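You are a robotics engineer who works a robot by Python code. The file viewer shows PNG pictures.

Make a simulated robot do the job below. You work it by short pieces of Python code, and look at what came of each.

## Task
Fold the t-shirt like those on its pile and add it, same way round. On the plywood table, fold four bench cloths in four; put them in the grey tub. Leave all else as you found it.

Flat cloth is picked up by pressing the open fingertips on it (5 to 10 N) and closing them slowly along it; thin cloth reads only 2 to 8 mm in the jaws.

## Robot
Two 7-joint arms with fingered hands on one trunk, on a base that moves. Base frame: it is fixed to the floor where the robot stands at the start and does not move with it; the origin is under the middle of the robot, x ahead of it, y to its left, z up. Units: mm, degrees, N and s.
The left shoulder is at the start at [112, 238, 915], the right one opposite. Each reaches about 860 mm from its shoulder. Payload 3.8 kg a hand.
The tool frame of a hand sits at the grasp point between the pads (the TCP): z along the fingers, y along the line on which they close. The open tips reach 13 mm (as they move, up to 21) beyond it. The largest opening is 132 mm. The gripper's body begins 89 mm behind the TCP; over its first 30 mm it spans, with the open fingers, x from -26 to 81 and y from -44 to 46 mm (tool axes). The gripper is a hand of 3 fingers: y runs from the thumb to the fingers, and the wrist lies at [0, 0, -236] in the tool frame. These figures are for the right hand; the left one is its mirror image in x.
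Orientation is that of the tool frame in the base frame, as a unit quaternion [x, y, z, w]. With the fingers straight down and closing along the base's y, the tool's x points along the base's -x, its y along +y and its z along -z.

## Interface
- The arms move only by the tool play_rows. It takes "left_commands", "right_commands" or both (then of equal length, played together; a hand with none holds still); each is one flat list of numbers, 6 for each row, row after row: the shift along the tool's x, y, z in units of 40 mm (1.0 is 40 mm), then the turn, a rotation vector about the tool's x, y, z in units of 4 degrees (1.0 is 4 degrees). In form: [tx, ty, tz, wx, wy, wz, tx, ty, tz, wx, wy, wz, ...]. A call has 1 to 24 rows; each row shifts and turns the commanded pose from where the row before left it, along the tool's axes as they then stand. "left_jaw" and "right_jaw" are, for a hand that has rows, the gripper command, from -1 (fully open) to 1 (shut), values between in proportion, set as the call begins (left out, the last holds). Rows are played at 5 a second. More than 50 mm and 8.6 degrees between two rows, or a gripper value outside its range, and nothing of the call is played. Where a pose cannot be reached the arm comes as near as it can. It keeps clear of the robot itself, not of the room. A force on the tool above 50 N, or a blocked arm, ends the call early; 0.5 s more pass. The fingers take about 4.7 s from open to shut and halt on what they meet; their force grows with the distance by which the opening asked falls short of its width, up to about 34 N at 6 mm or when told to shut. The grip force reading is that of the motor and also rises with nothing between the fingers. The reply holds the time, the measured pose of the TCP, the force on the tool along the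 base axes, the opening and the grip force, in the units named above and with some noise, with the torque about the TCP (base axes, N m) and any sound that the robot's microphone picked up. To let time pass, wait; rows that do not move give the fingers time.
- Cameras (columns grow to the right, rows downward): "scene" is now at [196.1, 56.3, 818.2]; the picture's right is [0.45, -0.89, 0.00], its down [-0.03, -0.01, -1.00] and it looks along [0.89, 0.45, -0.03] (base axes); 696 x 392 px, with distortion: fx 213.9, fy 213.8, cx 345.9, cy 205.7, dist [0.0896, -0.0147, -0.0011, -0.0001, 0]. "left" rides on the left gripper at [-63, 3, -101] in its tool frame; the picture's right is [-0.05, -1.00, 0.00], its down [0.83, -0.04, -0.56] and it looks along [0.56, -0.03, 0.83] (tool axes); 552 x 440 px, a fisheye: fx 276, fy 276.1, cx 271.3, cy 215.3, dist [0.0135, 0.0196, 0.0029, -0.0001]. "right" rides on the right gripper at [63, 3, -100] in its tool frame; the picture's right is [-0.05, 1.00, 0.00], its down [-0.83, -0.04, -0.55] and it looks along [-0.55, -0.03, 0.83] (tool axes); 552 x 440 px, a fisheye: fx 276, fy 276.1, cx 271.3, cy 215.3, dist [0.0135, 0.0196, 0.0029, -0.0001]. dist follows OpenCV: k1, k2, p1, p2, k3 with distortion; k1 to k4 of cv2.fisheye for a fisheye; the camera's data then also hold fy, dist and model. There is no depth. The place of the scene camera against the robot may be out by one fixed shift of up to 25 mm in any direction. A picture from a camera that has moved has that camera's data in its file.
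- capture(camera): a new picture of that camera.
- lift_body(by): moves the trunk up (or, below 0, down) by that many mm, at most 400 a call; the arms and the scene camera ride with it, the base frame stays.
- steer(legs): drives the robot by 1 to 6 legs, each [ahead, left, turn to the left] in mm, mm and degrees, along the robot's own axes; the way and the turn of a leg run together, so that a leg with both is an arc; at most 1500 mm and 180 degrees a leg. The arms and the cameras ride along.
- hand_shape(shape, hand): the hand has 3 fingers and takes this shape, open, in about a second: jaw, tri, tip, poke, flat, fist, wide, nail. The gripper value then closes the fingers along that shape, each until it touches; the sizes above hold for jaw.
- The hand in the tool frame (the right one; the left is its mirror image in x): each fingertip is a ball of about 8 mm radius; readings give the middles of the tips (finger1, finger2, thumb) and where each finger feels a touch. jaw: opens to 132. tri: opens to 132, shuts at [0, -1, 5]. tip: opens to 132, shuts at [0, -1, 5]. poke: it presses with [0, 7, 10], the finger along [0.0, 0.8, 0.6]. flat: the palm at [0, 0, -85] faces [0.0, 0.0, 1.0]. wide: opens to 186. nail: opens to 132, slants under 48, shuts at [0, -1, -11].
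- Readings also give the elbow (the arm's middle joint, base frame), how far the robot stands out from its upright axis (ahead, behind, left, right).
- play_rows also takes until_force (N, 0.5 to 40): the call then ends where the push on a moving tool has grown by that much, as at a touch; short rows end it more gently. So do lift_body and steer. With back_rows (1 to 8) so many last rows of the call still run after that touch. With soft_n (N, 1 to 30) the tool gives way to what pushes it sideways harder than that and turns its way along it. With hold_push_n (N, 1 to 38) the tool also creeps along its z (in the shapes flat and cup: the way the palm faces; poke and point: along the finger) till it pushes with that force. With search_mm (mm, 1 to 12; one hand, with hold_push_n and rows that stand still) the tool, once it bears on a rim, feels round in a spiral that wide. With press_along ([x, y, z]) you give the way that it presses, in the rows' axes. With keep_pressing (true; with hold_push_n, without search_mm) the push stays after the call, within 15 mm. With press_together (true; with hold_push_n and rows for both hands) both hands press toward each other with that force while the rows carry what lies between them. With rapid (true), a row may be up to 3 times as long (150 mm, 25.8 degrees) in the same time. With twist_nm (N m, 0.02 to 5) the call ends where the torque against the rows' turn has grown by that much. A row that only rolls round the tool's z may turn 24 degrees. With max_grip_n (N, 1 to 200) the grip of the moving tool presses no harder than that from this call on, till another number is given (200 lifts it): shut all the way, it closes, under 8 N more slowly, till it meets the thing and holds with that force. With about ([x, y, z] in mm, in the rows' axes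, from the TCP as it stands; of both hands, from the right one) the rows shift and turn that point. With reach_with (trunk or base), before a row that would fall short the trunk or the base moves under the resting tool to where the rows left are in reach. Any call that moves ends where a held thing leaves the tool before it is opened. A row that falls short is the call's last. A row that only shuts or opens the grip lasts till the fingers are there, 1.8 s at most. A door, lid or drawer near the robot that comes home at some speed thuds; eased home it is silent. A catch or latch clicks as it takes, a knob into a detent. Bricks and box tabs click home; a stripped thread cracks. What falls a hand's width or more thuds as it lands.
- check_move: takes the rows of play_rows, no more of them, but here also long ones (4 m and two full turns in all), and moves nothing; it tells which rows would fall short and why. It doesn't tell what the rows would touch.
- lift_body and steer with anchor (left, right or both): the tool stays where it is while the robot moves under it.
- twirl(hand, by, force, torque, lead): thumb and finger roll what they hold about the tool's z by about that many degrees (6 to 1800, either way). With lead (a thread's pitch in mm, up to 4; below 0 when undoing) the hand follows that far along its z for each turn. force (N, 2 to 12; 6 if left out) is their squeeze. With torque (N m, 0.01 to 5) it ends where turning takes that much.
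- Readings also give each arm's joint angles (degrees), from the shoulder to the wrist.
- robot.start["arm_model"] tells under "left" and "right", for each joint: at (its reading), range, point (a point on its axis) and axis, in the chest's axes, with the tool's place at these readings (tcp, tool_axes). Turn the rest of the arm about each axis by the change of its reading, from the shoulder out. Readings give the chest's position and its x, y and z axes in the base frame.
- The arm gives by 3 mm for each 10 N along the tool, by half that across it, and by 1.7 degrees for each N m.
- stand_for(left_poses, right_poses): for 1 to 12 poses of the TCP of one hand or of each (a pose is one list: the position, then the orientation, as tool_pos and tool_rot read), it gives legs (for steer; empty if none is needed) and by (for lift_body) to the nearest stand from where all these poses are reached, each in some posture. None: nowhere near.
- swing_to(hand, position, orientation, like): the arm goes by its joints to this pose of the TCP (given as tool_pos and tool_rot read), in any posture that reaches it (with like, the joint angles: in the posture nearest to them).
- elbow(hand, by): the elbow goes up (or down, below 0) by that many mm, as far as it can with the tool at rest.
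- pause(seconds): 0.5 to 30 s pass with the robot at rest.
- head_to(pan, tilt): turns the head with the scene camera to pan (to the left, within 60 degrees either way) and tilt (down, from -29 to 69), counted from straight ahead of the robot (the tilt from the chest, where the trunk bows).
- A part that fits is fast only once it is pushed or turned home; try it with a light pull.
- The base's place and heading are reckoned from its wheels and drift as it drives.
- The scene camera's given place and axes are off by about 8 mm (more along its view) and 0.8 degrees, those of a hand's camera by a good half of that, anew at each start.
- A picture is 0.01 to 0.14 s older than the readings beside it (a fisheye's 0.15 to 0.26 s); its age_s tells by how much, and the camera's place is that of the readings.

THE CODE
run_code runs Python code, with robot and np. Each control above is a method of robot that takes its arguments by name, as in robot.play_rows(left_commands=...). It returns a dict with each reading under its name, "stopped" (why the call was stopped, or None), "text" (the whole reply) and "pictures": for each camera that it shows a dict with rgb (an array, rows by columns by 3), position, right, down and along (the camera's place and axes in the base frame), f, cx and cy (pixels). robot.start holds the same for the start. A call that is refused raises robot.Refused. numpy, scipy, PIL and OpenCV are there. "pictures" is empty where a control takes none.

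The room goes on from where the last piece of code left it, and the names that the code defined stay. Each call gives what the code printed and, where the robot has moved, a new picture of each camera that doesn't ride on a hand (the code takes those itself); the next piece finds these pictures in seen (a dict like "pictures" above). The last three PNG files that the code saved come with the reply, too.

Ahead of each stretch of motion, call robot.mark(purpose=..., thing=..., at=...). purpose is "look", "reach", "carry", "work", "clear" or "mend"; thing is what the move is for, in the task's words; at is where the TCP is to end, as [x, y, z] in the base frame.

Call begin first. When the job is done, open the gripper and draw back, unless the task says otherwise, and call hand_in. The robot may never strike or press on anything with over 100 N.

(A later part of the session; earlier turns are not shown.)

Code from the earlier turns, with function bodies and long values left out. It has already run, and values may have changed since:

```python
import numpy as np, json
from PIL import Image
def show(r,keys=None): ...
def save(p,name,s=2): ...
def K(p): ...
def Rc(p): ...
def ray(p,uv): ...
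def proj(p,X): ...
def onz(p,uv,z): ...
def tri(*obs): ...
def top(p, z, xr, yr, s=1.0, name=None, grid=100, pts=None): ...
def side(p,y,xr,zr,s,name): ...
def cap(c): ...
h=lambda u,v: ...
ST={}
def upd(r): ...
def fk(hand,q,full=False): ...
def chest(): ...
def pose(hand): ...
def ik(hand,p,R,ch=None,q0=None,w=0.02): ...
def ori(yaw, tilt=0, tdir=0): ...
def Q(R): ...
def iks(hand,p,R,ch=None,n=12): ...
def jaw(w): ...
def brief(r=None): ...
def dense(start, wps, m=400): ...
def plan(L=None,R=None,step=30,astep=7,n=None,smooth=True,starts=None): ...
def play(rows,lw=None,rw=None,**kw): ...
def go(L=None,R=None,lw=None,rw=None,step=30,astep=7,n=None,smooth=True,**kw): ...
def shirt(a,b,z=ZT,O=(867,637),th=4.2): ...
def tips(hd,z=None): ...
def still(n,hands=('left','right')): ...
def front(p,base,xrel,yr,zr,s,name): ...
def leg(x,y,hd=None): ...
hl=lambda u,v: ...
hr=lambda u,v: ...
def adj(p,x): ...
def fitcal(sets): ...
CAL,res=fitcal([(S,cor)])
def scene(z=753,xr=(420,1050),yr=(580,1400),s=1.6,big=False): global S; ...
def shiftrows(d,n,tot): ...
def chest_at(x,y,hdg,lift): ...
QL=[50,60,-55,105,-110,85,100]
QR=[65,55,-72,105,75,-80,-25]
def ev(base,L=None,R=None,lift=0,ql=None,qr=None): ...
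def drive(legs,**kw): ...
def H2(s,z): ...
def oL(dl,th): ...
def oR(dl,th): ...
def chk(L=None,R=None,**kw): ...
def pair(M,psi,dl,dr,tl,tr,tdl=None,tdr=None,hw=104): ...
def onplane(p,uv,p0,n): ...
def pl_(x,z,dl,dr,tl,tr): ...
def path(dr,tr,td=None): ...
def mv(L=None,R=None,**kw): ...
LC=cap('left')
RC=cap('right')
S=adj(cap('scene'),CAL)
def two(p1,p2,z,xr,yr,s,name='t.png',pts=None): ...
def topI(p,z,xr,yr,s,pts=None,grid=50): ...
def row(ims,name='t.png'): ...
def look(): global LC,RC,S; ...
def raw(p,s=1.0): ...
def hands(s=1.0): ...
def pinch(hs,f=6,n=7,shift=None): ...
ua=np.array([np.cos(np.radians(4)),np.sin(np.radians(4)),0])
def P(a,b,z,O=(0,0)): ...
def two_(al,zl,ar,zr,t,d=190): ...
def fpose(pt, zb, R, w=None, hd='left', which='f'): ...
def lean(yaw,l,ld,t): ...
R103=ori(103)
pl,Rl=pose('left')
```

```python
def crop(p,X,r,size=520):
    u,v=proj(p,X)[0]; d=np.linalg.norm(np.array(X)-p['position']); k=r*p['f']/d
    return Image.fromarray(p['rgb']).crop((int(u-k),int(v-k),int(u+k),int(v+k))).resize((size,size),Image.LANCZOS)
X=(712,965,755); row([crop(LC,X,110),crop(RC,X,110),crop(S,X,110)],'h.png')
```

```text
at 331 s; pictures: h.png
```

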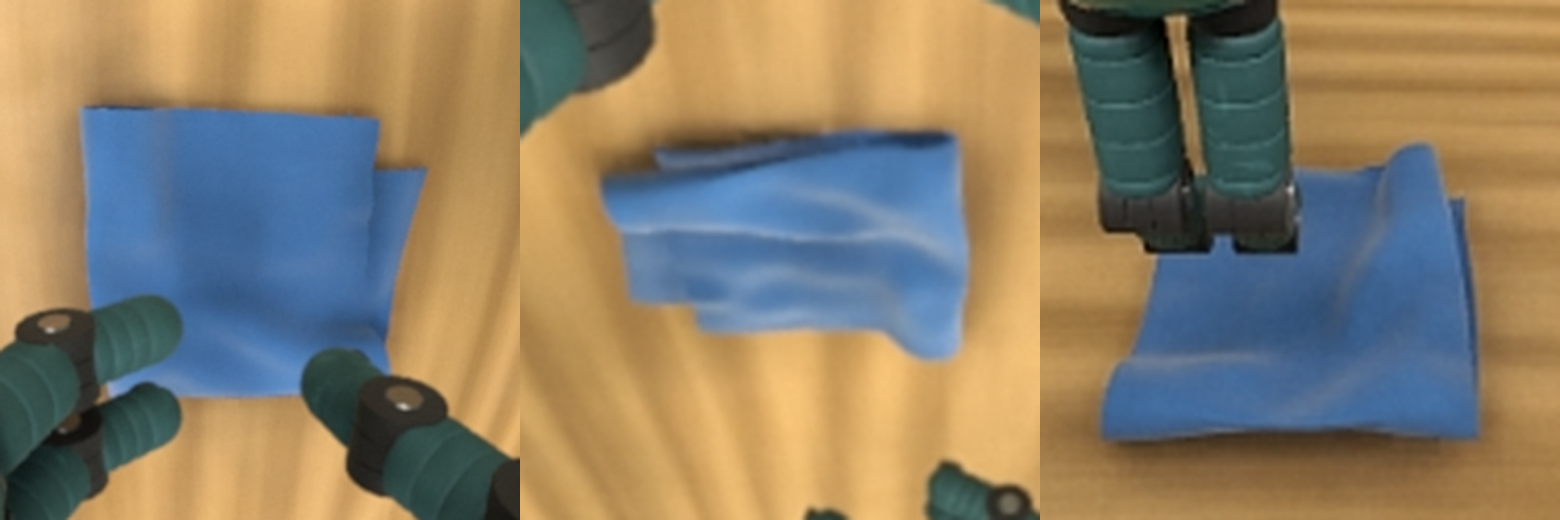

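```python
robot.mark(purpose='reach',thing='blue bench cloth',at=[660,962,765])
R182=ori(183)
mv([(np.array([660,963,800.]),R182),(np.array([659,962,768.]),R182)],step=18)
pinch(('left',),f=7,n=7,shift={'left':8*ua})
pl,_=pose('left')
robot.mark(purpose='carry',thing='blue bench cloth',at=[945,1615,765])
mv([(pl+[10,0,70],R182),(np.array([760,1120,920.]),ori(190,30,10))],step=22)
look(); row([crop(S,pose('left')[0]-[0,0,50],150,440),raw(LC)],'h.png')
for base,lift in [((310,1035,0),-90),((310,1035,0),-60),((325,1035,0),0),((300,1035,-10),-90)]:
    ev(base,((1020,1615,810),ori(200,65,25)),None,lift,[60,50,-60,30,-100,30,0])
    ev(base,((950,1615,765),ori(195,35,25)),None,lift,[60,50,-60,30,-100,30,0])
```

```text
6 rows: every row is in reach
t 333.7 stopped None base [259.0, 907.3, 4.0] trunk [-484.0, -2.0]
  left [657.7, 961.6, 768.4] F [0.1, 0.7, 1.0] w 26.8 g 0.0 q [85, 29, -98, 92, -99, 63, 82]
  right [690.7, 689.9, 898.8] F [-0.8, -0.6, 0.3] w 26.6 g 0.0 q [68, 68, -64, 112, 84, -84, -122]
  left_touch [[-16.4, 2.9, 13.5], None, None]
touch [('left', 763.8, 8.8)]
t 337.1 stopped None base [259.1, 907.3, 4.0] trunk [-484.0, -2.0]
  left [665.5, 961.4, 764.9] F [-0.7, 0.1, 4.8] w 0.0 g 33.9 q [85, 29, -98, 89, -98, 63, 80]
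  right [690.5, 689.9, 898.9] F [-0.5, -0.5, 0.1] w 26.6 g 0.1 q [68, 68, -64, 112, 84, -84, -122]
  left_touch [[-16.4, 2.9, 13.5], None, None]
13 rows: every row is in reach
t 341.0 stopped None base [259.0, 907.3, 4.0] trunk [-483.0, -2.0]
  left [762.2, 1120.9, 916.7] F [0.2, 0.6, 0.6] w 0.0 g 34.0 q [95, 59, -98, 113, -122, 63, 92]
  right [691.9, 689.6, 903.9] F [-0.5, -0.5, -0.1] w 26.6 g 0.1 q [68, 68, -64, 112, 84, -84, -122]
  left_touch [[-16.4, 2.9, 13.5], None, None]
(310, 1035, 0) -90:  l wrist[516, 490] [49, 62, -20, 69, -164, 35, 51] e7.6
(310, 1035, 0) -90:  l wrist[517, 523] [65, 79, -53, 69, -115, 45, 33] e0.0
(310, 1035, 0) -60:  l wrist[516, 490] [48, 54, -15, 60, -164, 30, 41] e12.9
(310, 1035, 0) -60:  l wrist[517, 523] [63, 73, -56, 62, -115, 42, 30] e0.0
(325, 1035, 0) 0:  l wrist[501, 490] [54, 21, 63, 31, -164, 16, -53] e6.1
(325, 1035, 0) 0:  l wrist[502, 523] [55, 55, -64, 38, -107, 34, 18] e0.0
(300, 1035, -10) -90:  l wrist[433, 574] [30, 57, 11, 75, -164, 38, 37] e5.2
(300, 1035, -10) -90:  l wrist[429, 606] [47, 93, -48, 74, -108, 36, 38] e0.0
at 341 s; pictures: scene, h.png
```

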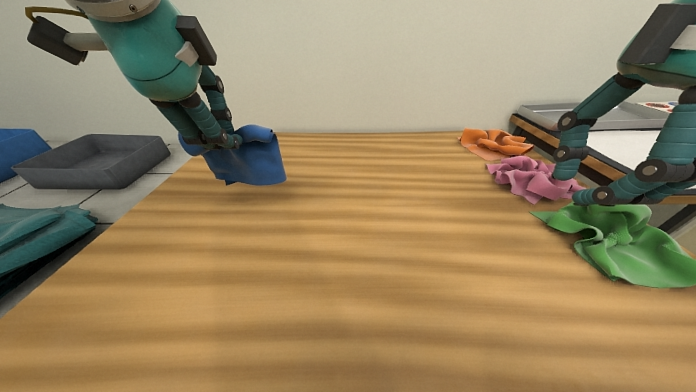

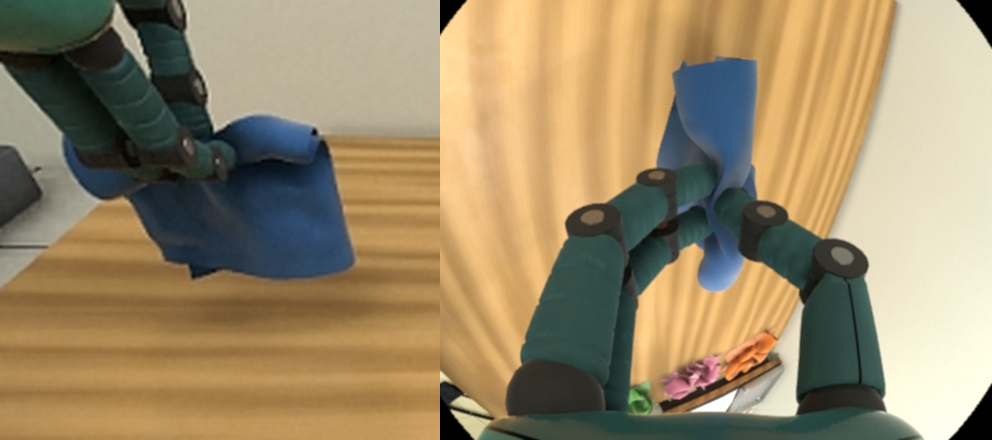

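```python
brief()
```

```text
t 341.0 stopped None base [259.0, 907.3, 4.0] trunk [-483.0, -2.0]
  left [762.2, 1120.9, 916.7] F [0.2, 0.6, 0.6] w 0.0 g 34.0 q [95, 59, -98, 113, -122, 63, 92]
  right [691.9, 689.6, 903.9] F [-0.5, -0.5, -0.1] w 26.6 g 0.1 q [68, 68, -64, 112, 84, -84, -122]
  left_touch [[-16.4, 2.9, 13.5], None, None]
at 341 s; pictures: none, as the robot has not moved
```

```python
look(); row([raw(S,1.5)],'s.png'); row([raw(LC),raw(RC)],'h.png')
print(robot.start['arm_model']['left']['range'])
```

```text
[[-66.0, 170.0], [-23.0, 147.0], [-147.0, 147.0], [2.0, 144.0], [-164.0, 164.0], [-115.0, 115.0], [-172.0, 172.0]]
at 341 s; pictures: s.png, h.png
```

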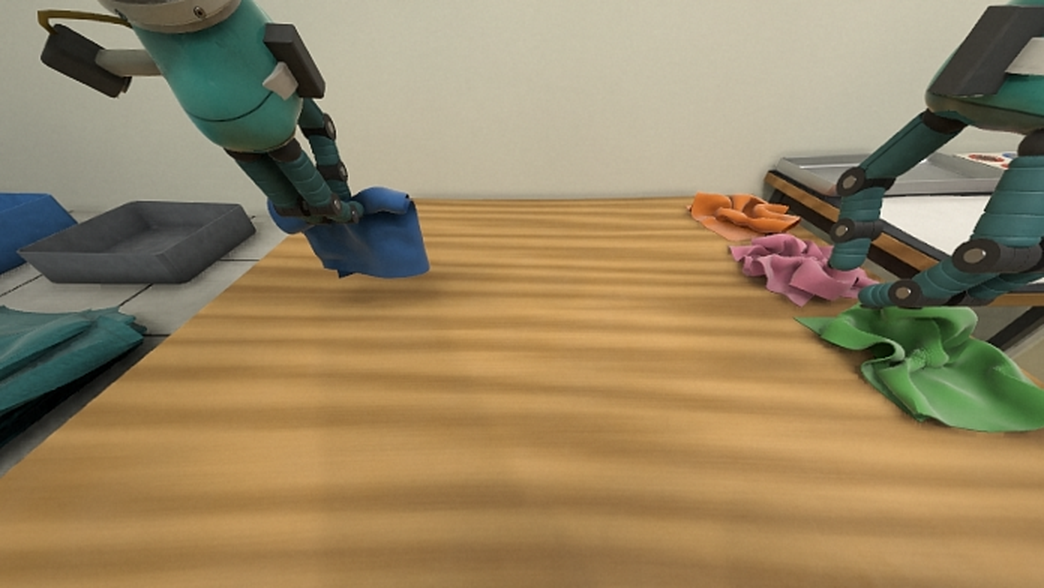

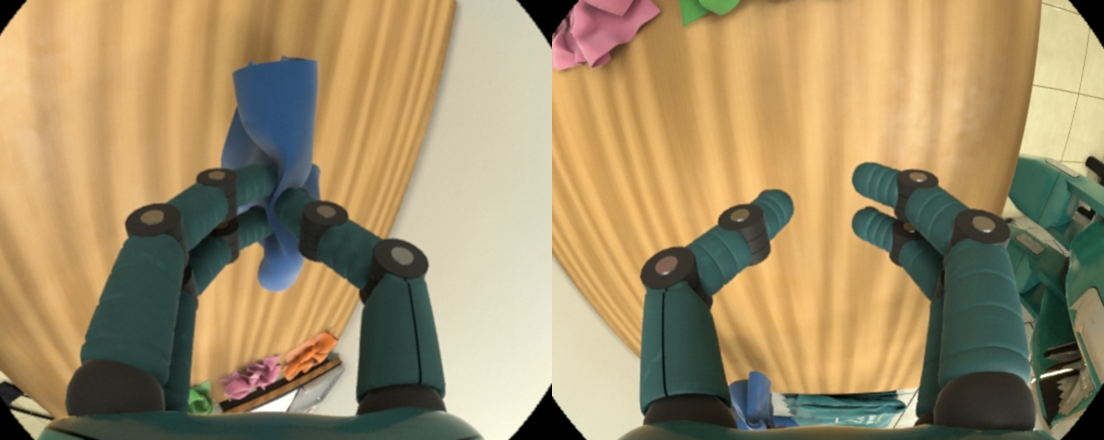

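```python
print(QL,QR)
q0=ST['left_joint angles']
for base,lf in(((315,1035,0),0),((315,1035,0),-90),((310,1035,-10),-90),((310,1035,4),-90),((310,1035,4),-50)):
    for p,R in(((1030,1615,815),ori(190,45,20)),((1030,1615,815),ori(190,55,25)),((1030,1615,815),ori(190,50,35)),((945,1615,757),ori(190,35,20))):
        ev(base,L=(p,R),lift=lf,ql=q0)
    print()
print(tri((S,(428/1.5,270/1.5)),(LC,(317,60))),tri((S,(340/1.5,277/1.5)),(LC,(235,70))))
RCc=RC
row([crop(S,ST['left_tool_pos']-np.array([0,0,30]),130),crop(RC,ST['left_tool_pos']-np.array([0,0,30]),130)],'t.png')
print(ST['text'][:1500])
```

```text
[50, 60, -55, 105, -110, 85, 100] [65, 55, -72, 105, 75, -80, -25]
(315, 1035, 0) 0:  l wrist[558, 523] [67, 43, -83, 11, -68, 23, -14] e18.4
(315, 1035, 0) 0:  l wrist[540, 498] [65, 41, -80, 12, -95, 11, 8] e4.7
(315, 1035, 0) 0:  l wrist[567, 476] [69, 39, -91, 11, -102, 21, 21] e12.5
(315, 1035, 0) 0:  l wrist[503, 534] [58, 53, -72, 31, -89, 29, 1] e0.1

(315, 1035, 0) -90:  l wrist[558, 523] [91, 77, -91, 58, -102, 26, 31] e0.0
(315, 1035, 0) -90:  l wrist[540, 498] [94, 78, -100, 67, -144, 25, 75] e0.0
(315, 1035, 0) -90:  l wrist[567, 476] [99, 74, -103, 63, -129, 34, 59] e0.0
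(315, 1035, 0) -90:  l wrist[503, 534] [87, 85, -94, 71, -100, 28, 33] e0.0

(310, 1035, -10) -90:  l wrist[464, 613] [88, 92, -98, 67, -103, 20, 39] e0.0
(310, 1035, -10) -90:  l wrist[450, 585] [85, 93, -98, 74, -152, 24, 87] e0.0
(310, 1035, -10) -90:  l wrist[481, 568] [93, 89, -104, 72, -133, 33, 67] e0.0
(310, 1035, -10) -90:  l wrist[407, 614] [84, 98, -101, 77, -98, 20, 37] e0.0

(310, 1035, 4) -90:  l wrist[598, 482] [92, 68, -85, 50, -100, 29, 23] e0.0
(310, 1035, 4) -90:  l wrist[578, 459] [97, 70, -102, 60, -138, 23, 70] e0.0
(310, 1035, 4) -90:  l wrist[604, 435] [100, 66, -102, 55, -124, 34, 53] e0.0
(310, 1035, 4) -90:  l wrist[544, 497] [88, 77, -89, 66, -99, 31, 28] e0.0

(310, 1035, 4) -50:  l wrist[598, 482] [81, 54, -75, 30, -94, 28, 6] e0.1
(310, 1035, 4) -50:  l wrist[578, 459] [88, 58, -107, 45, -133, 16, 69] e0.0
(310, 1035, 4) -50:  l wrist[604, 435] [88, 54, -101, 38, -117, 28, 45] e0.0
(310, 1035, 4) -50:  l wrist[544, 497] [77, 67, -85, 53, -96, 30, 20] e0.0

(array([1010.5, 1188.8,  647.8]), [array([-10.2,   6.5]), array([10.1, 20.4])]) (array([ 784.4, 1172. ,  807.6]), [array([-1.2,  0.8]), array([2.1, 2.4])])
time_s: 341.0
left_tool_pos: [762.2, 1120.9, 916.7]
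left_tool_rot: [0.74, -0.622, 0.163, -0.197]
left_force: [0.2, 0.6, 0.6]
left_torque: [-0.1, 0.12, -0.07]
left_grip_width: 0.0
left_grasp_force: 34.0
left_shape: jaw
left_fingertips: [[-11.8, 5.7, 6.2], [11.9, 5.3, 6.1], [-0.1, -10.5, 2.7]]
left_joint angles: [94.7, 58.6, -98.4, 112.6, -122.2, 63.1, 92.5]
left_elbow: [518.0, 1340.2, 1245.1]
right_tool_pos: [691.9, 689.6, 903.9]
right_tool_rot: [0.731, -0.682, 0.003, -0.007]
right_force: [-0.5, -0.5, -0.1]
right_torque: [0.07, -0.08, 0.01]
right_grip_width: 26.6
right_grasp_force: 0.1
right_shape: jaw
right_fingertips: [[12.6, 20.8, 4.9], [-11.9, 20.2, 5.4], [-0.6, -22.2, 3.2]]
right_joint angles: [67.9, 68.0, -64.0, 111.8, 83.6, -84.3, -121.9]
right_elbow: [523.0, 440.9, 1168.9]
left joints allow a turn about the tool's z of: [290.0, -130.0]
trunk travel left (down, up): [-483.0, -2.0]
robot x, y, heading: [259.0, 907.3, 4.0]
stands out: [550.0, 280.0, 490.0, 550.0]
chest position: [238.7, 905.0, 1184.9]
chest axes: [[0.9915, 0.0703, -0.1097], [-0.0707, 0.9975, 0.0], [0.1094, 0.0078, 0.994]]
head pan, tilt: [0.1, 40.0]
stops so far: 2
at 341 s; pictures: t.png
```

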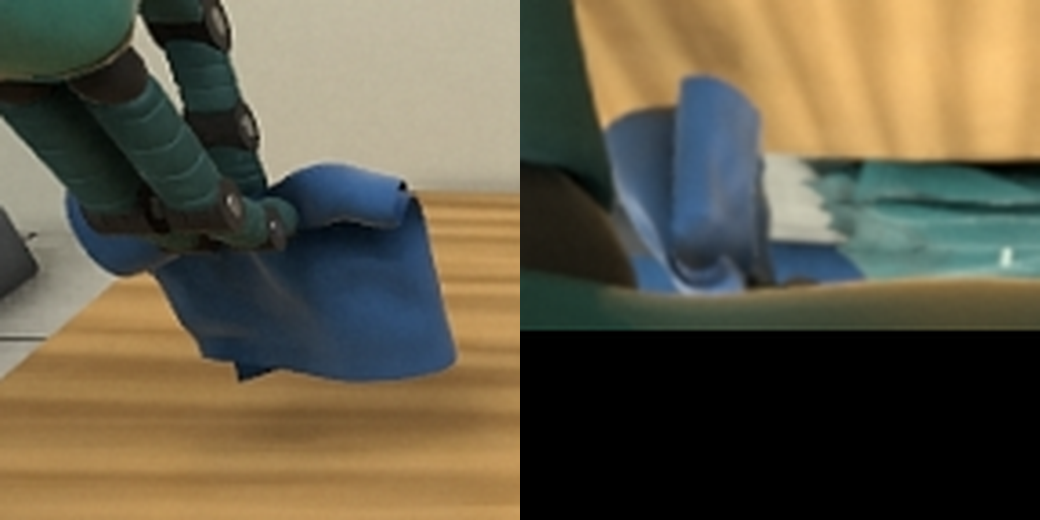

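```python
robot.mark(purpose='carry',thing='blue bench cloth to the grey tub',at=[945,1615,760])
drive([leg(310,1032,4)])
r=upd(robot.lift_body(by=-80,anchor='both')); brief()
r=upd(robot.head_to(pan=35,tilt=22)); 
look(); row([raw(S,1.5)],'s.png'); row([topI(S,747,(800,1200),(1420,1820),1.5),topI(S,695,(800,1200),(1420,1820),1.5)],'t.png')
```

```text
t 343.6 stopped None base [308.4, 1032.4, 3.5] trunk [-484.0, -2.0]
  left [813.0, 1243.0, 916.3] F [0.4, 0.7, 0.7] w 0.0 g 34.2 q [95, 58, -98, 113, -122, 63, 92]
  right [741.0, 812.3, 903.9] F [-0.8, -0.9, 0.0] w 26.6 g 0.1 q [68, 68, -64, 112, 84, -84, -122]
  left_touch [[-16.4, 2.9, 13.5], None, None]
t 345.8 stopped None base [308.5, 1032.5, 3.5] trunk [-404.0, 78.0]
  left [812.4, 1242.5, 918.1] F [0.3, 0.6, 1.0] w 0.0 g 34.0 q [116, 72, -88, 127, -114, 76, 92]
  right [740.9, 812.4, 904.9] F [-0.9, -0.7, 0.0] w 26.6 g 0.0 q [84, 81, -50, 125, 94, -93, -115]
  left_touch [[-16.4, 2.9, 13.5], None, None]
at 348 s; pictures: scene, s.png, t.png
```

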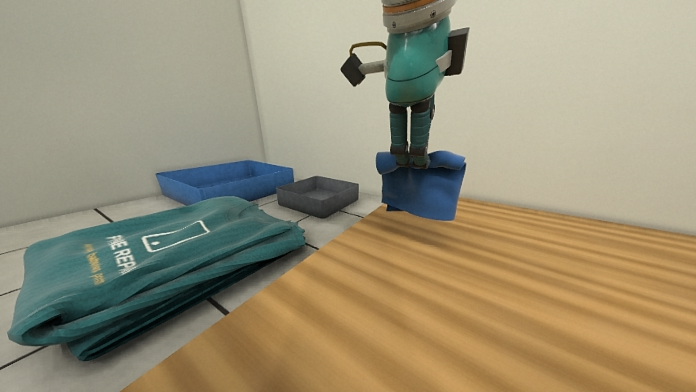

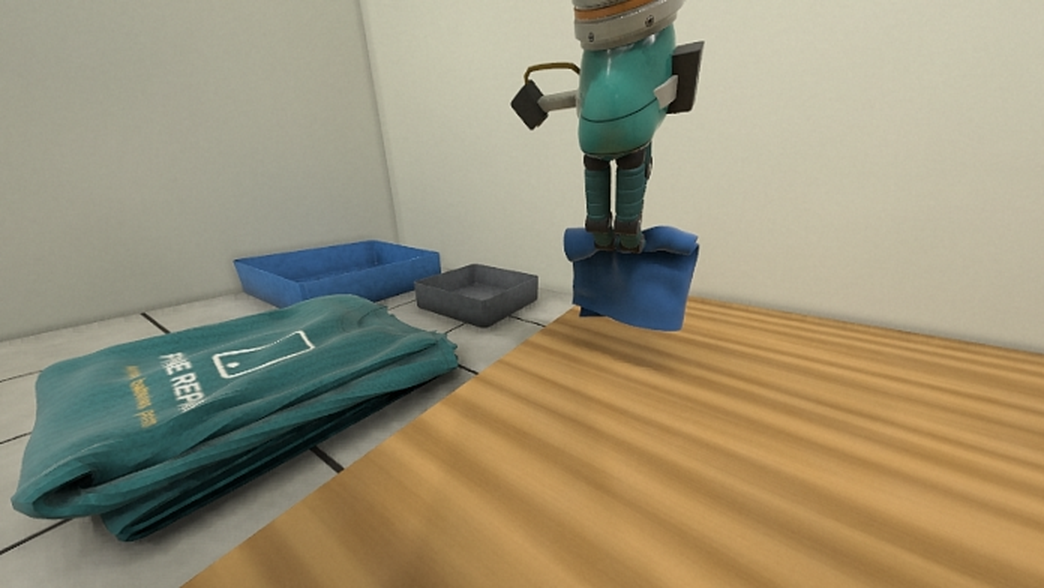

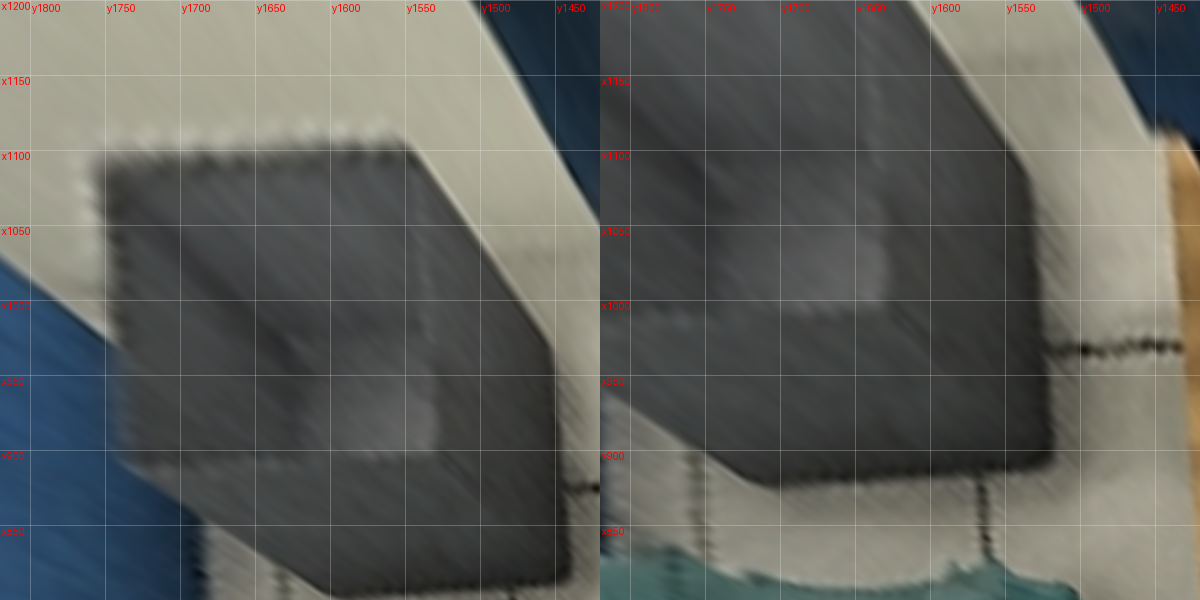

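```python
mv(L=[((900,1440,920),ori(188,38,15)),((1015,1622,880),ori(186,45,16))],step=35)
look(); row([raw(LC,1.5),crop(S,(1000,1620,790),200,660)],'h.png'); row([topI(LC,747,(850,1150),(1480,1800),1.8),topI(LC,697,(850,1150),(1480,1800),1.8)],'t.png')
```

```text
13 rows: every row is in reach
t 350.6 stopped None base [308.5, 1032.5, 3.5] trunk [-404.0, 78.0]
  left [1014.5, 1622.4, 879.3] F [0.5, 0.6, 1.0] w 0.0 g 34.5 q [96, 76, -90, 56, -89, 31, 12]
  right [741.0, 812.5, 904.2] F [-0.6, -0.5, -0.3] w 26.6 g 0.0 q [84, 81, -50, 125, 94, -93, -115]
  left_touch [[-16.4, 2.9, 13.5], None, None]
at 352 s; pictures: scene, h.png, t.png
```

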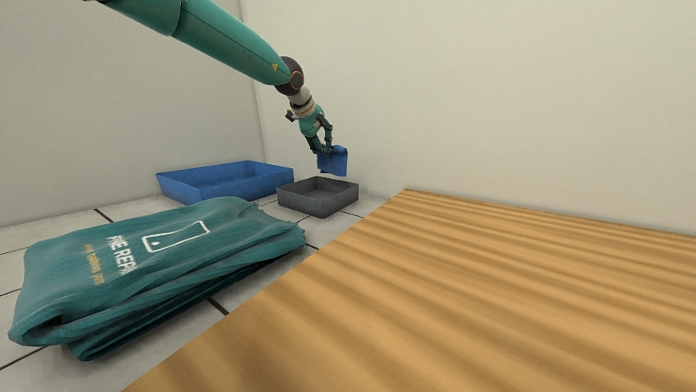

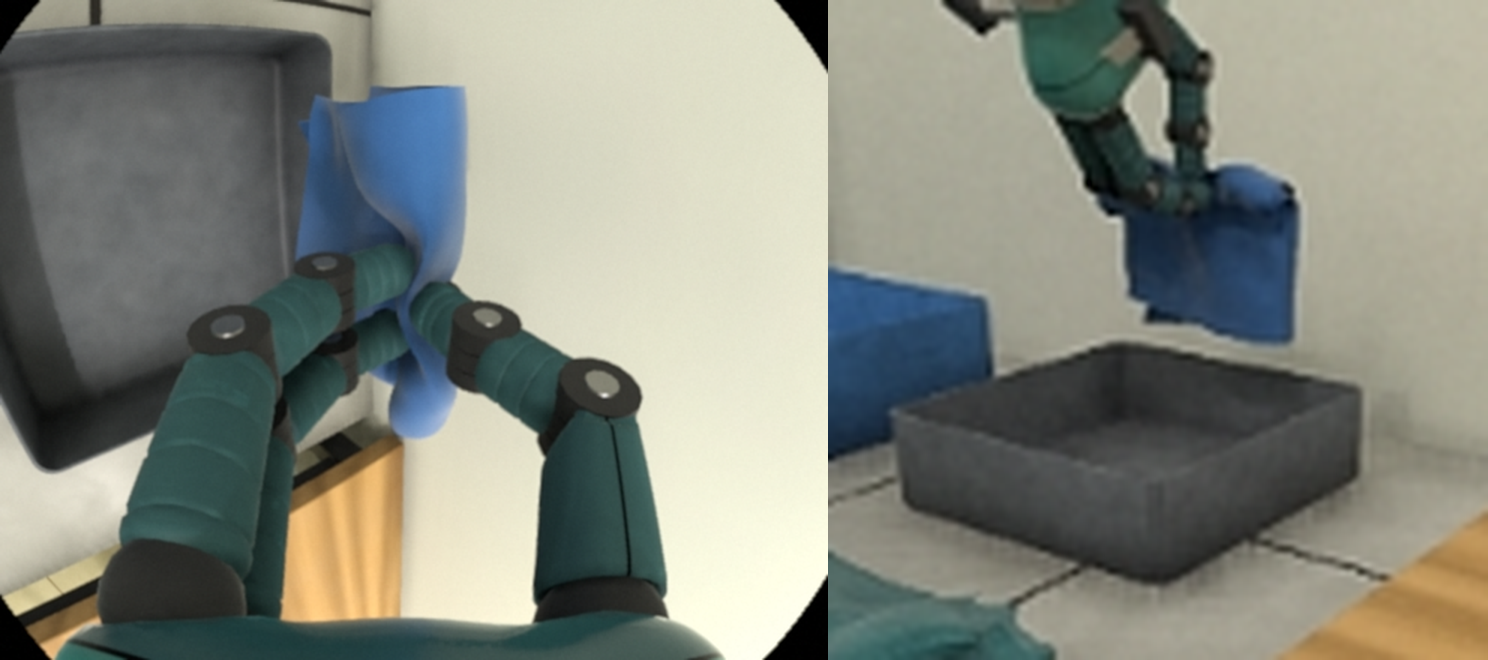

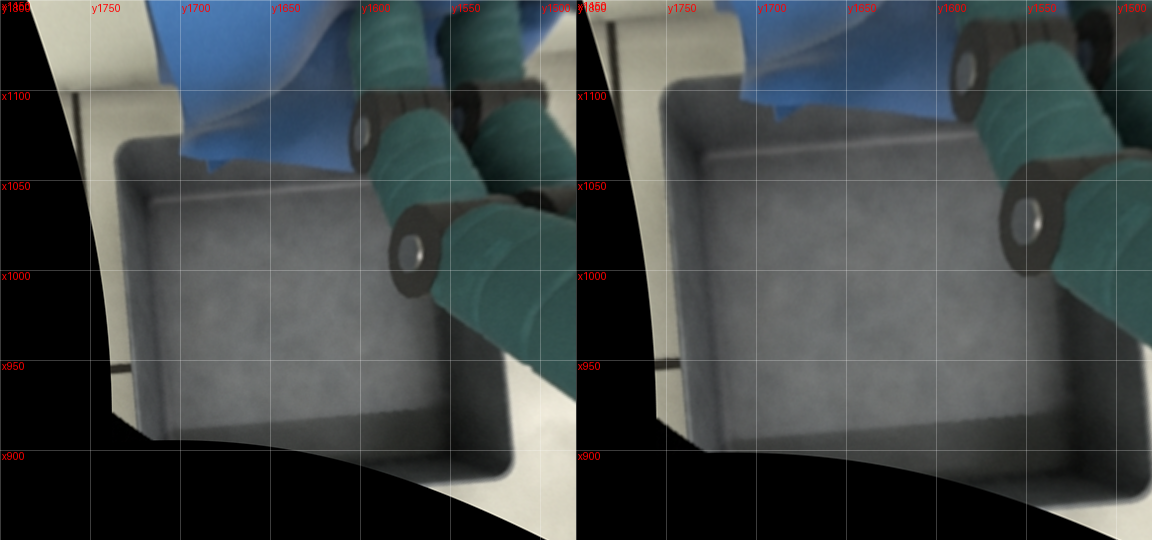

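```python
mv(L=[((1020,1626,812),ori(186,48,14)),((990,1624,772),ori(185,42,10)),((950,1621,748),ori(185,30,8))],step=14,astep=4)
look(); row([raw(LC,1.5),crop(S,(1000,1620,760),200,660)],'h.png')
```

```text
12 rows: every row is in reach
t 354.4 stopped None base [308.5, 1032.5, 3.5] trunk [-404.0, 78.0]
  left [950.5, 1621.3, 748.5] F [0.1, 0.9, 0.9] w 0.0 g 33.3 q [82, 71, -82, 48, -73, 37, -7]
  right [741.0, 812.5, 903.9] F [-0.7, -0.9, 0.4] w 26.6 g 0.1 q [84, 81, -50, 125, 94, -93, -115]
  left_touch [[-16.4, 2.9, 13.5], None, None]
at 355 s; pictures: scene, h.png
```

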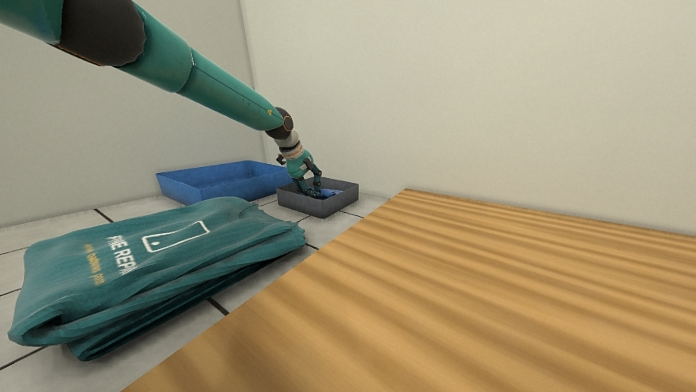

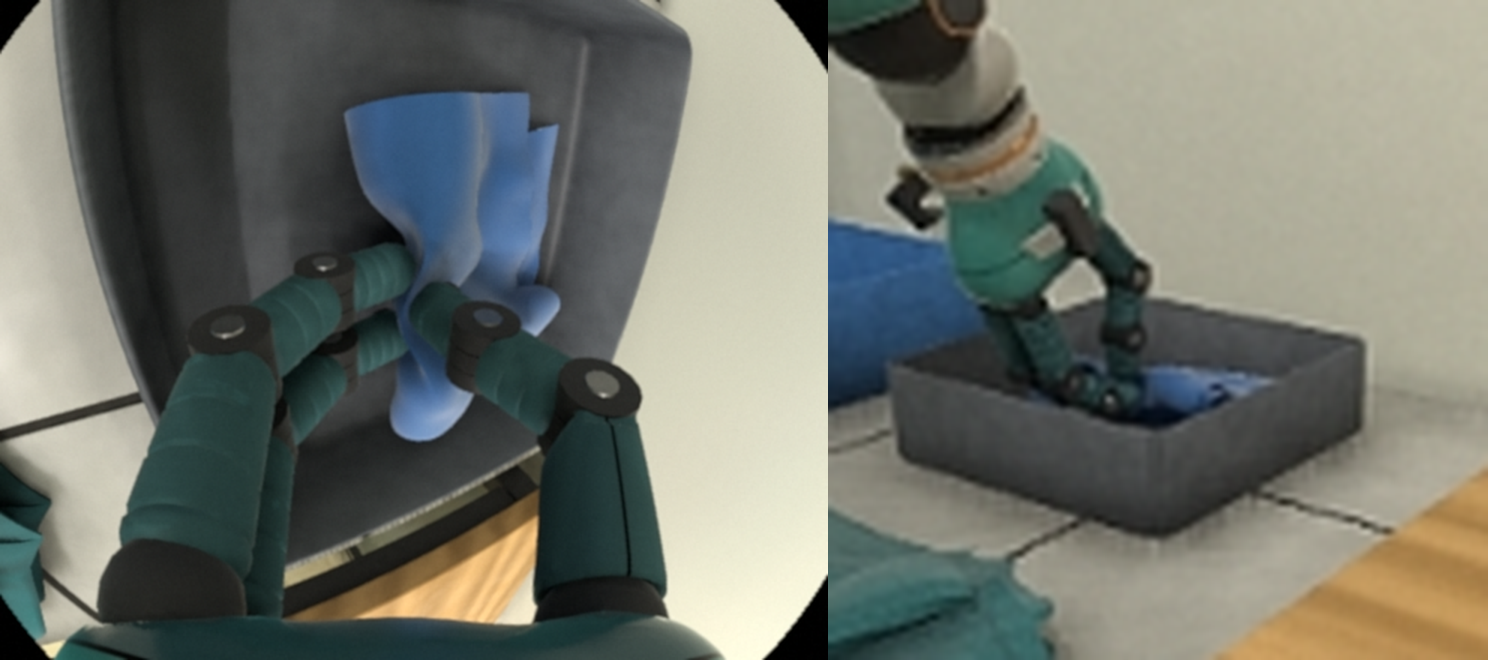

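```python
robot.mark(purpose='clear',thing='blue bench cloth',at=[930,1600,880])
play(still(5,('left',)),lw=30)
mv(L=[((945,1620,800),ori(185,25,8)),((925,1600,880),ori(185,20,8))],step=25)
look(); row([raw(LC,1.5),topI(LC,705,(850,1150),(1480,1800),2.2)],'h.png')
```

```text
6 rows: every row is in reach
t 359.0 stopped None base [308.5, 1032.5, 3.5] trunk [-404.0, 78.0]
  left [925.0, 1600.9, 879.8] F [0.4, 0.8, 0.7] w 29.8 g 0.0 q [99, 80, -85, 57, -76, 61, 0]
  right [741.0, 812.6, 903.9] F [-0.7, -0.7, 0.4] w 26.6 g 0.1 q [84, 81, -50, 125, 94, -93, -115]
  left_touch [[-16.4, 2.9, 13.5], None, None]
at 359 s; pictures: scene, h.png
```

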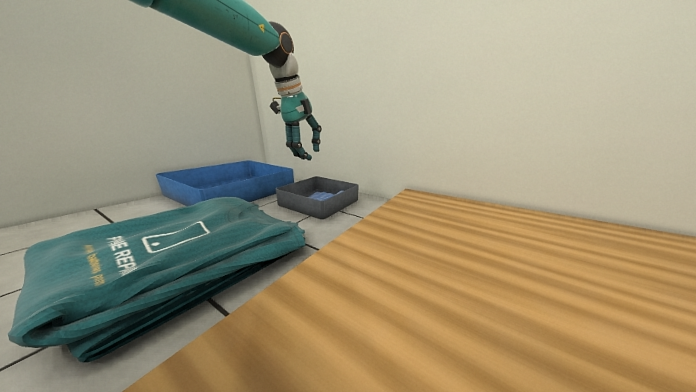

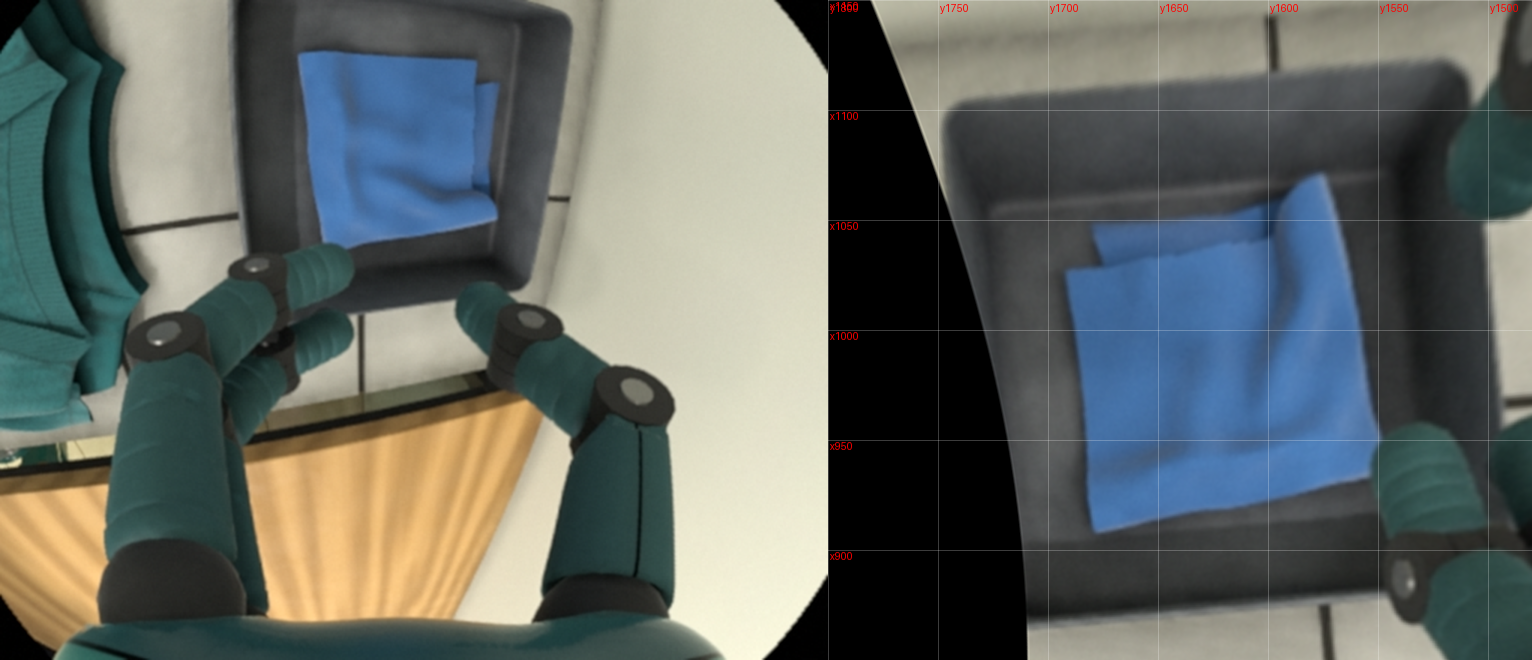

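```python
robot.mark(purpose='reach',thing='green bench cloth',at=[690,620,900])
mv(L=[((850,1400,900),ori(185,10,8)),((760,1130,880),ori(184))],step=42)
r=upd(robot.lift_body(by=80,anchor='both')); brief()
drive([leg(215,620,4)])
r=upd(robot.head_to(pan=-12,tilt=42))
look(); row([raw(S,1.5)],'s.png'); row([raw(LC,1.3),raw(RC,1.3)],'h.png')
```

```text
12 rows: every row is in reach
t 361.9 stopped None base [308.5, 1032.5, 3.5] trunk [-404.0, 78.0]
  left [758.8, 1130.4, 879.9] F [0.1, 0.4, 0.8] w 29.8 g 0.1 q [117, 52, -88, 108, -82, 78, 79]
  right [741.0, 812.4, 904.1] F [-1.0, -0.7, 0.2] w 26.6 g 0.0 q [84, 81, -50, 125, 94, -93, -115]
  left_touch [[-16.4, 2.9, 13.5], None, None]
t 363.8 stopped None base [308.5, 1032.5, 3.5] trunk [-482.0, 0.0]
  left [759.2, 1130.3, 878.1] F [0.0, 0.9, 0.9] w 29.8 g 0.1 q [97, 40, -96, 92, -84, 68, 70]
  right [740.7, 812.6, 902.2] F [-1.2, -0.3, 0.0] w 26.6 g 0.1 q [68, 68, -64, 112, 84, -84, -122]
  left_touch [[-16.4, 2.9, 13.5], None, None]
t 368.0 stopped None base [218.3, 611.2, 4.7] trunk [-481.0, 0.0]
  left [670.9, 718.6, 879.5] F [0.2, 0.6, 0.7] w 29.8 g 0.0 q [97, 40, -96, 92, -84, 68, 70]
  right [656.7, 400.3, 903.6] F [-0.5, -0.5, 0.2] w 26.6 g 0.1 q [68, 69, -64, 113, 84, -84, -122]
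  left_touch [[-16.4, 2.9, 13.5], None, None]
at 370 s; pictures: scene, s.png, h.png
```

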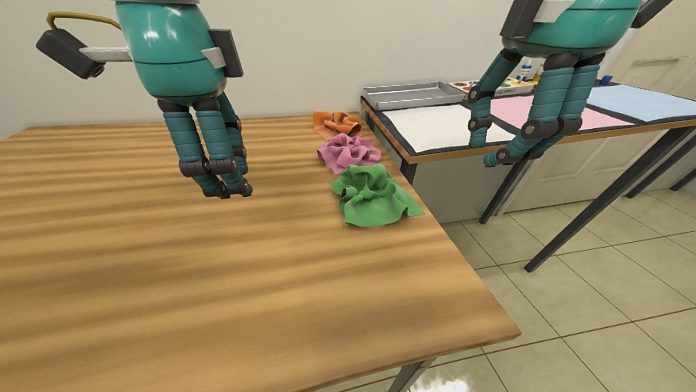

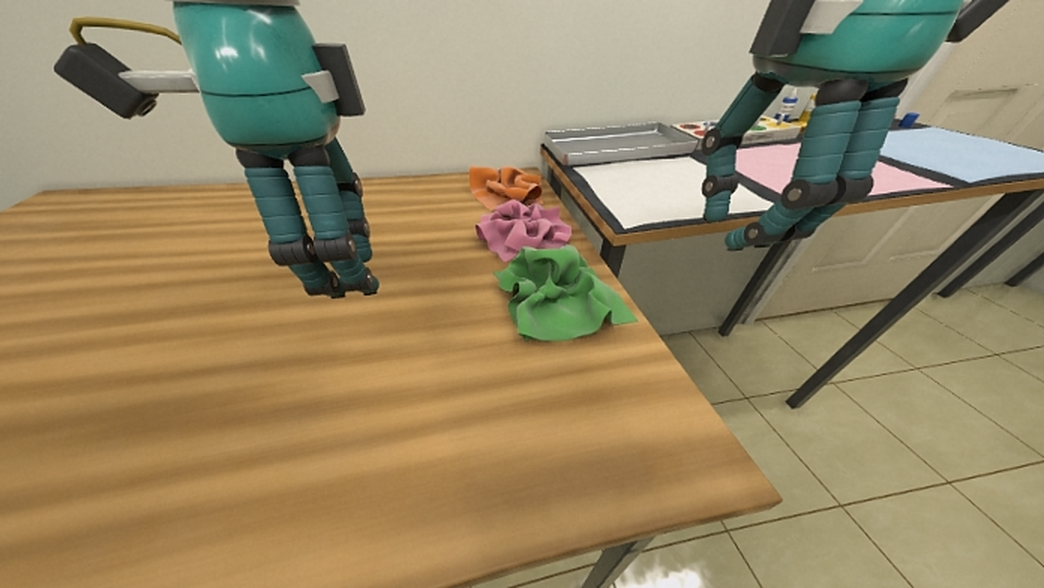

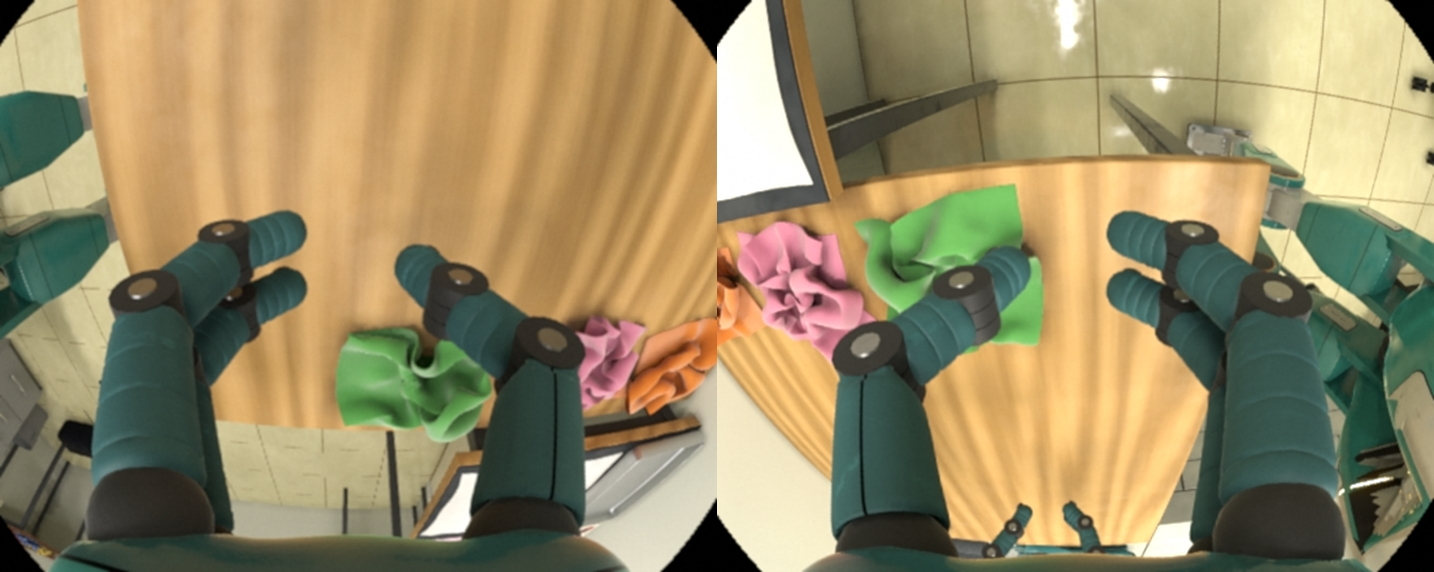

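```python
G0=(LC,RC,S)
X=(760,520,765)
row([crop(LC,X,130,640),crop(RC,X,130,640),crop(S,X,130,640)],'c.png')
row([topI(p,755,(620,900),(400,660),2.4) for p in (LC,RC,S)],'t.png')
```

```text
at 370 s; pictures: c.png, t.png
```

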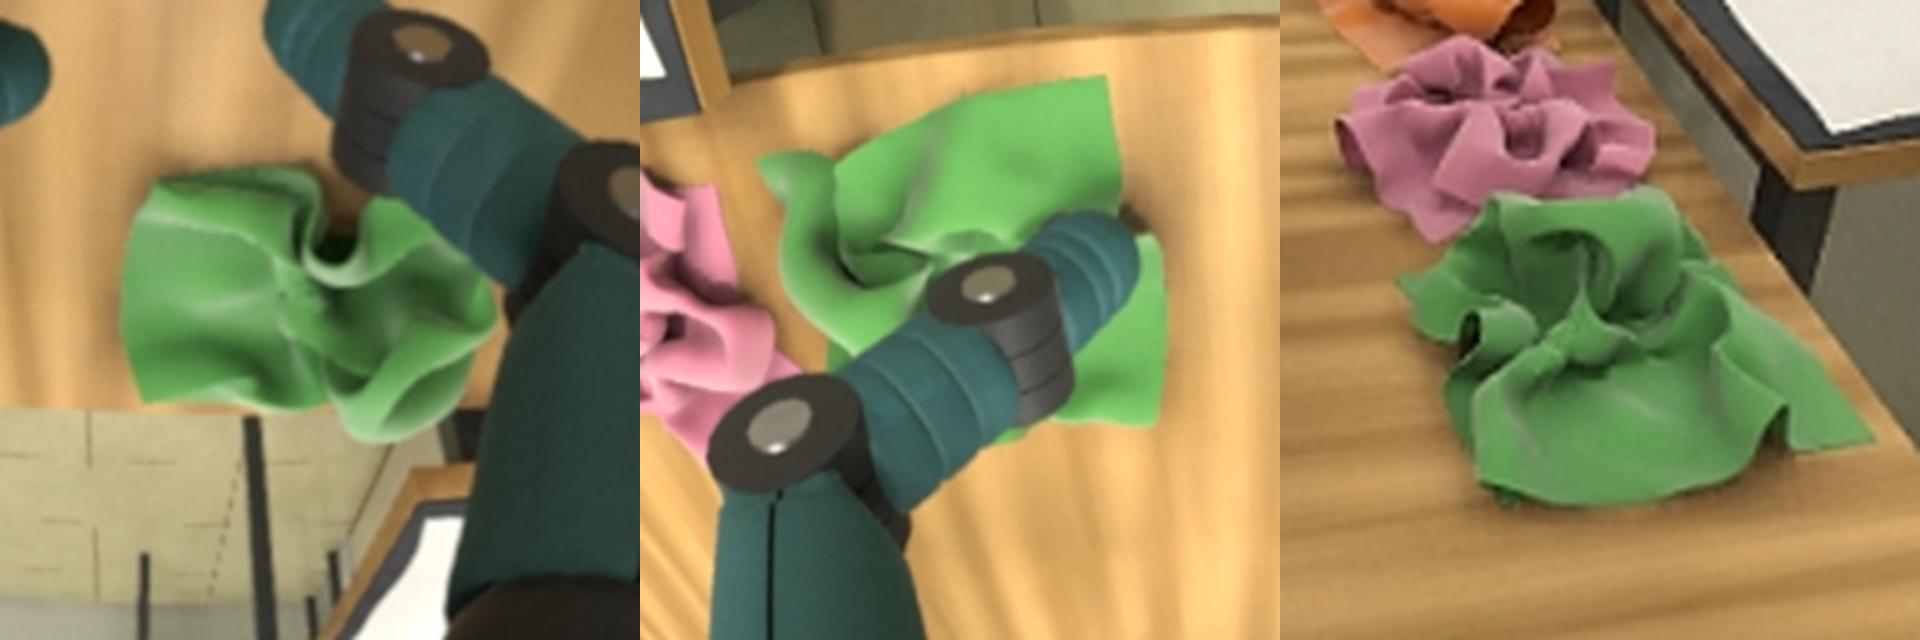

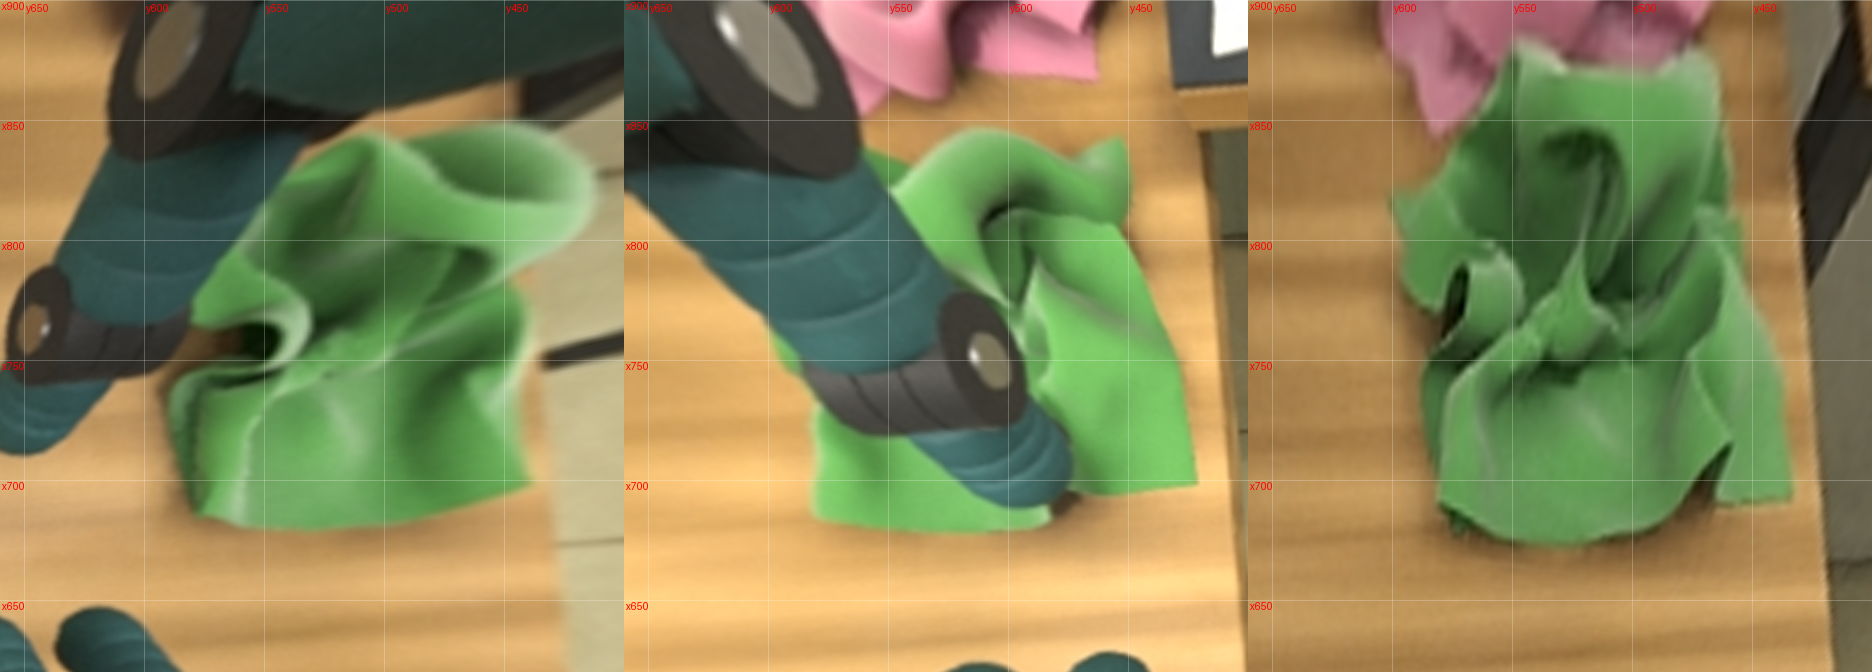

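```python
def avgcap(c,n=6):
    ps=[cap(c) for _ in range(n)]; p=dict(ps[0]); p['rgb']=np.mean([q['rgb'].astype(float) for q in ps],0).round().astype(np.uint8); return p
def gam(I,g=0.7): return Image.fromarray((255*(np.array(I)/255.)**g).astype(np.uint8))
La=avgcap('left'); Sa=adj(avgcap('scene'),CAL); Ra=avgcap('right')
X=(700,572,757)
row([gam(crop(La,X,55,640)),gam(crop(Sa,X,55,640)),gam(crop(Ra,X,55,640))],'c.png')
```

```text
at 370 s; pictures: c.png
```

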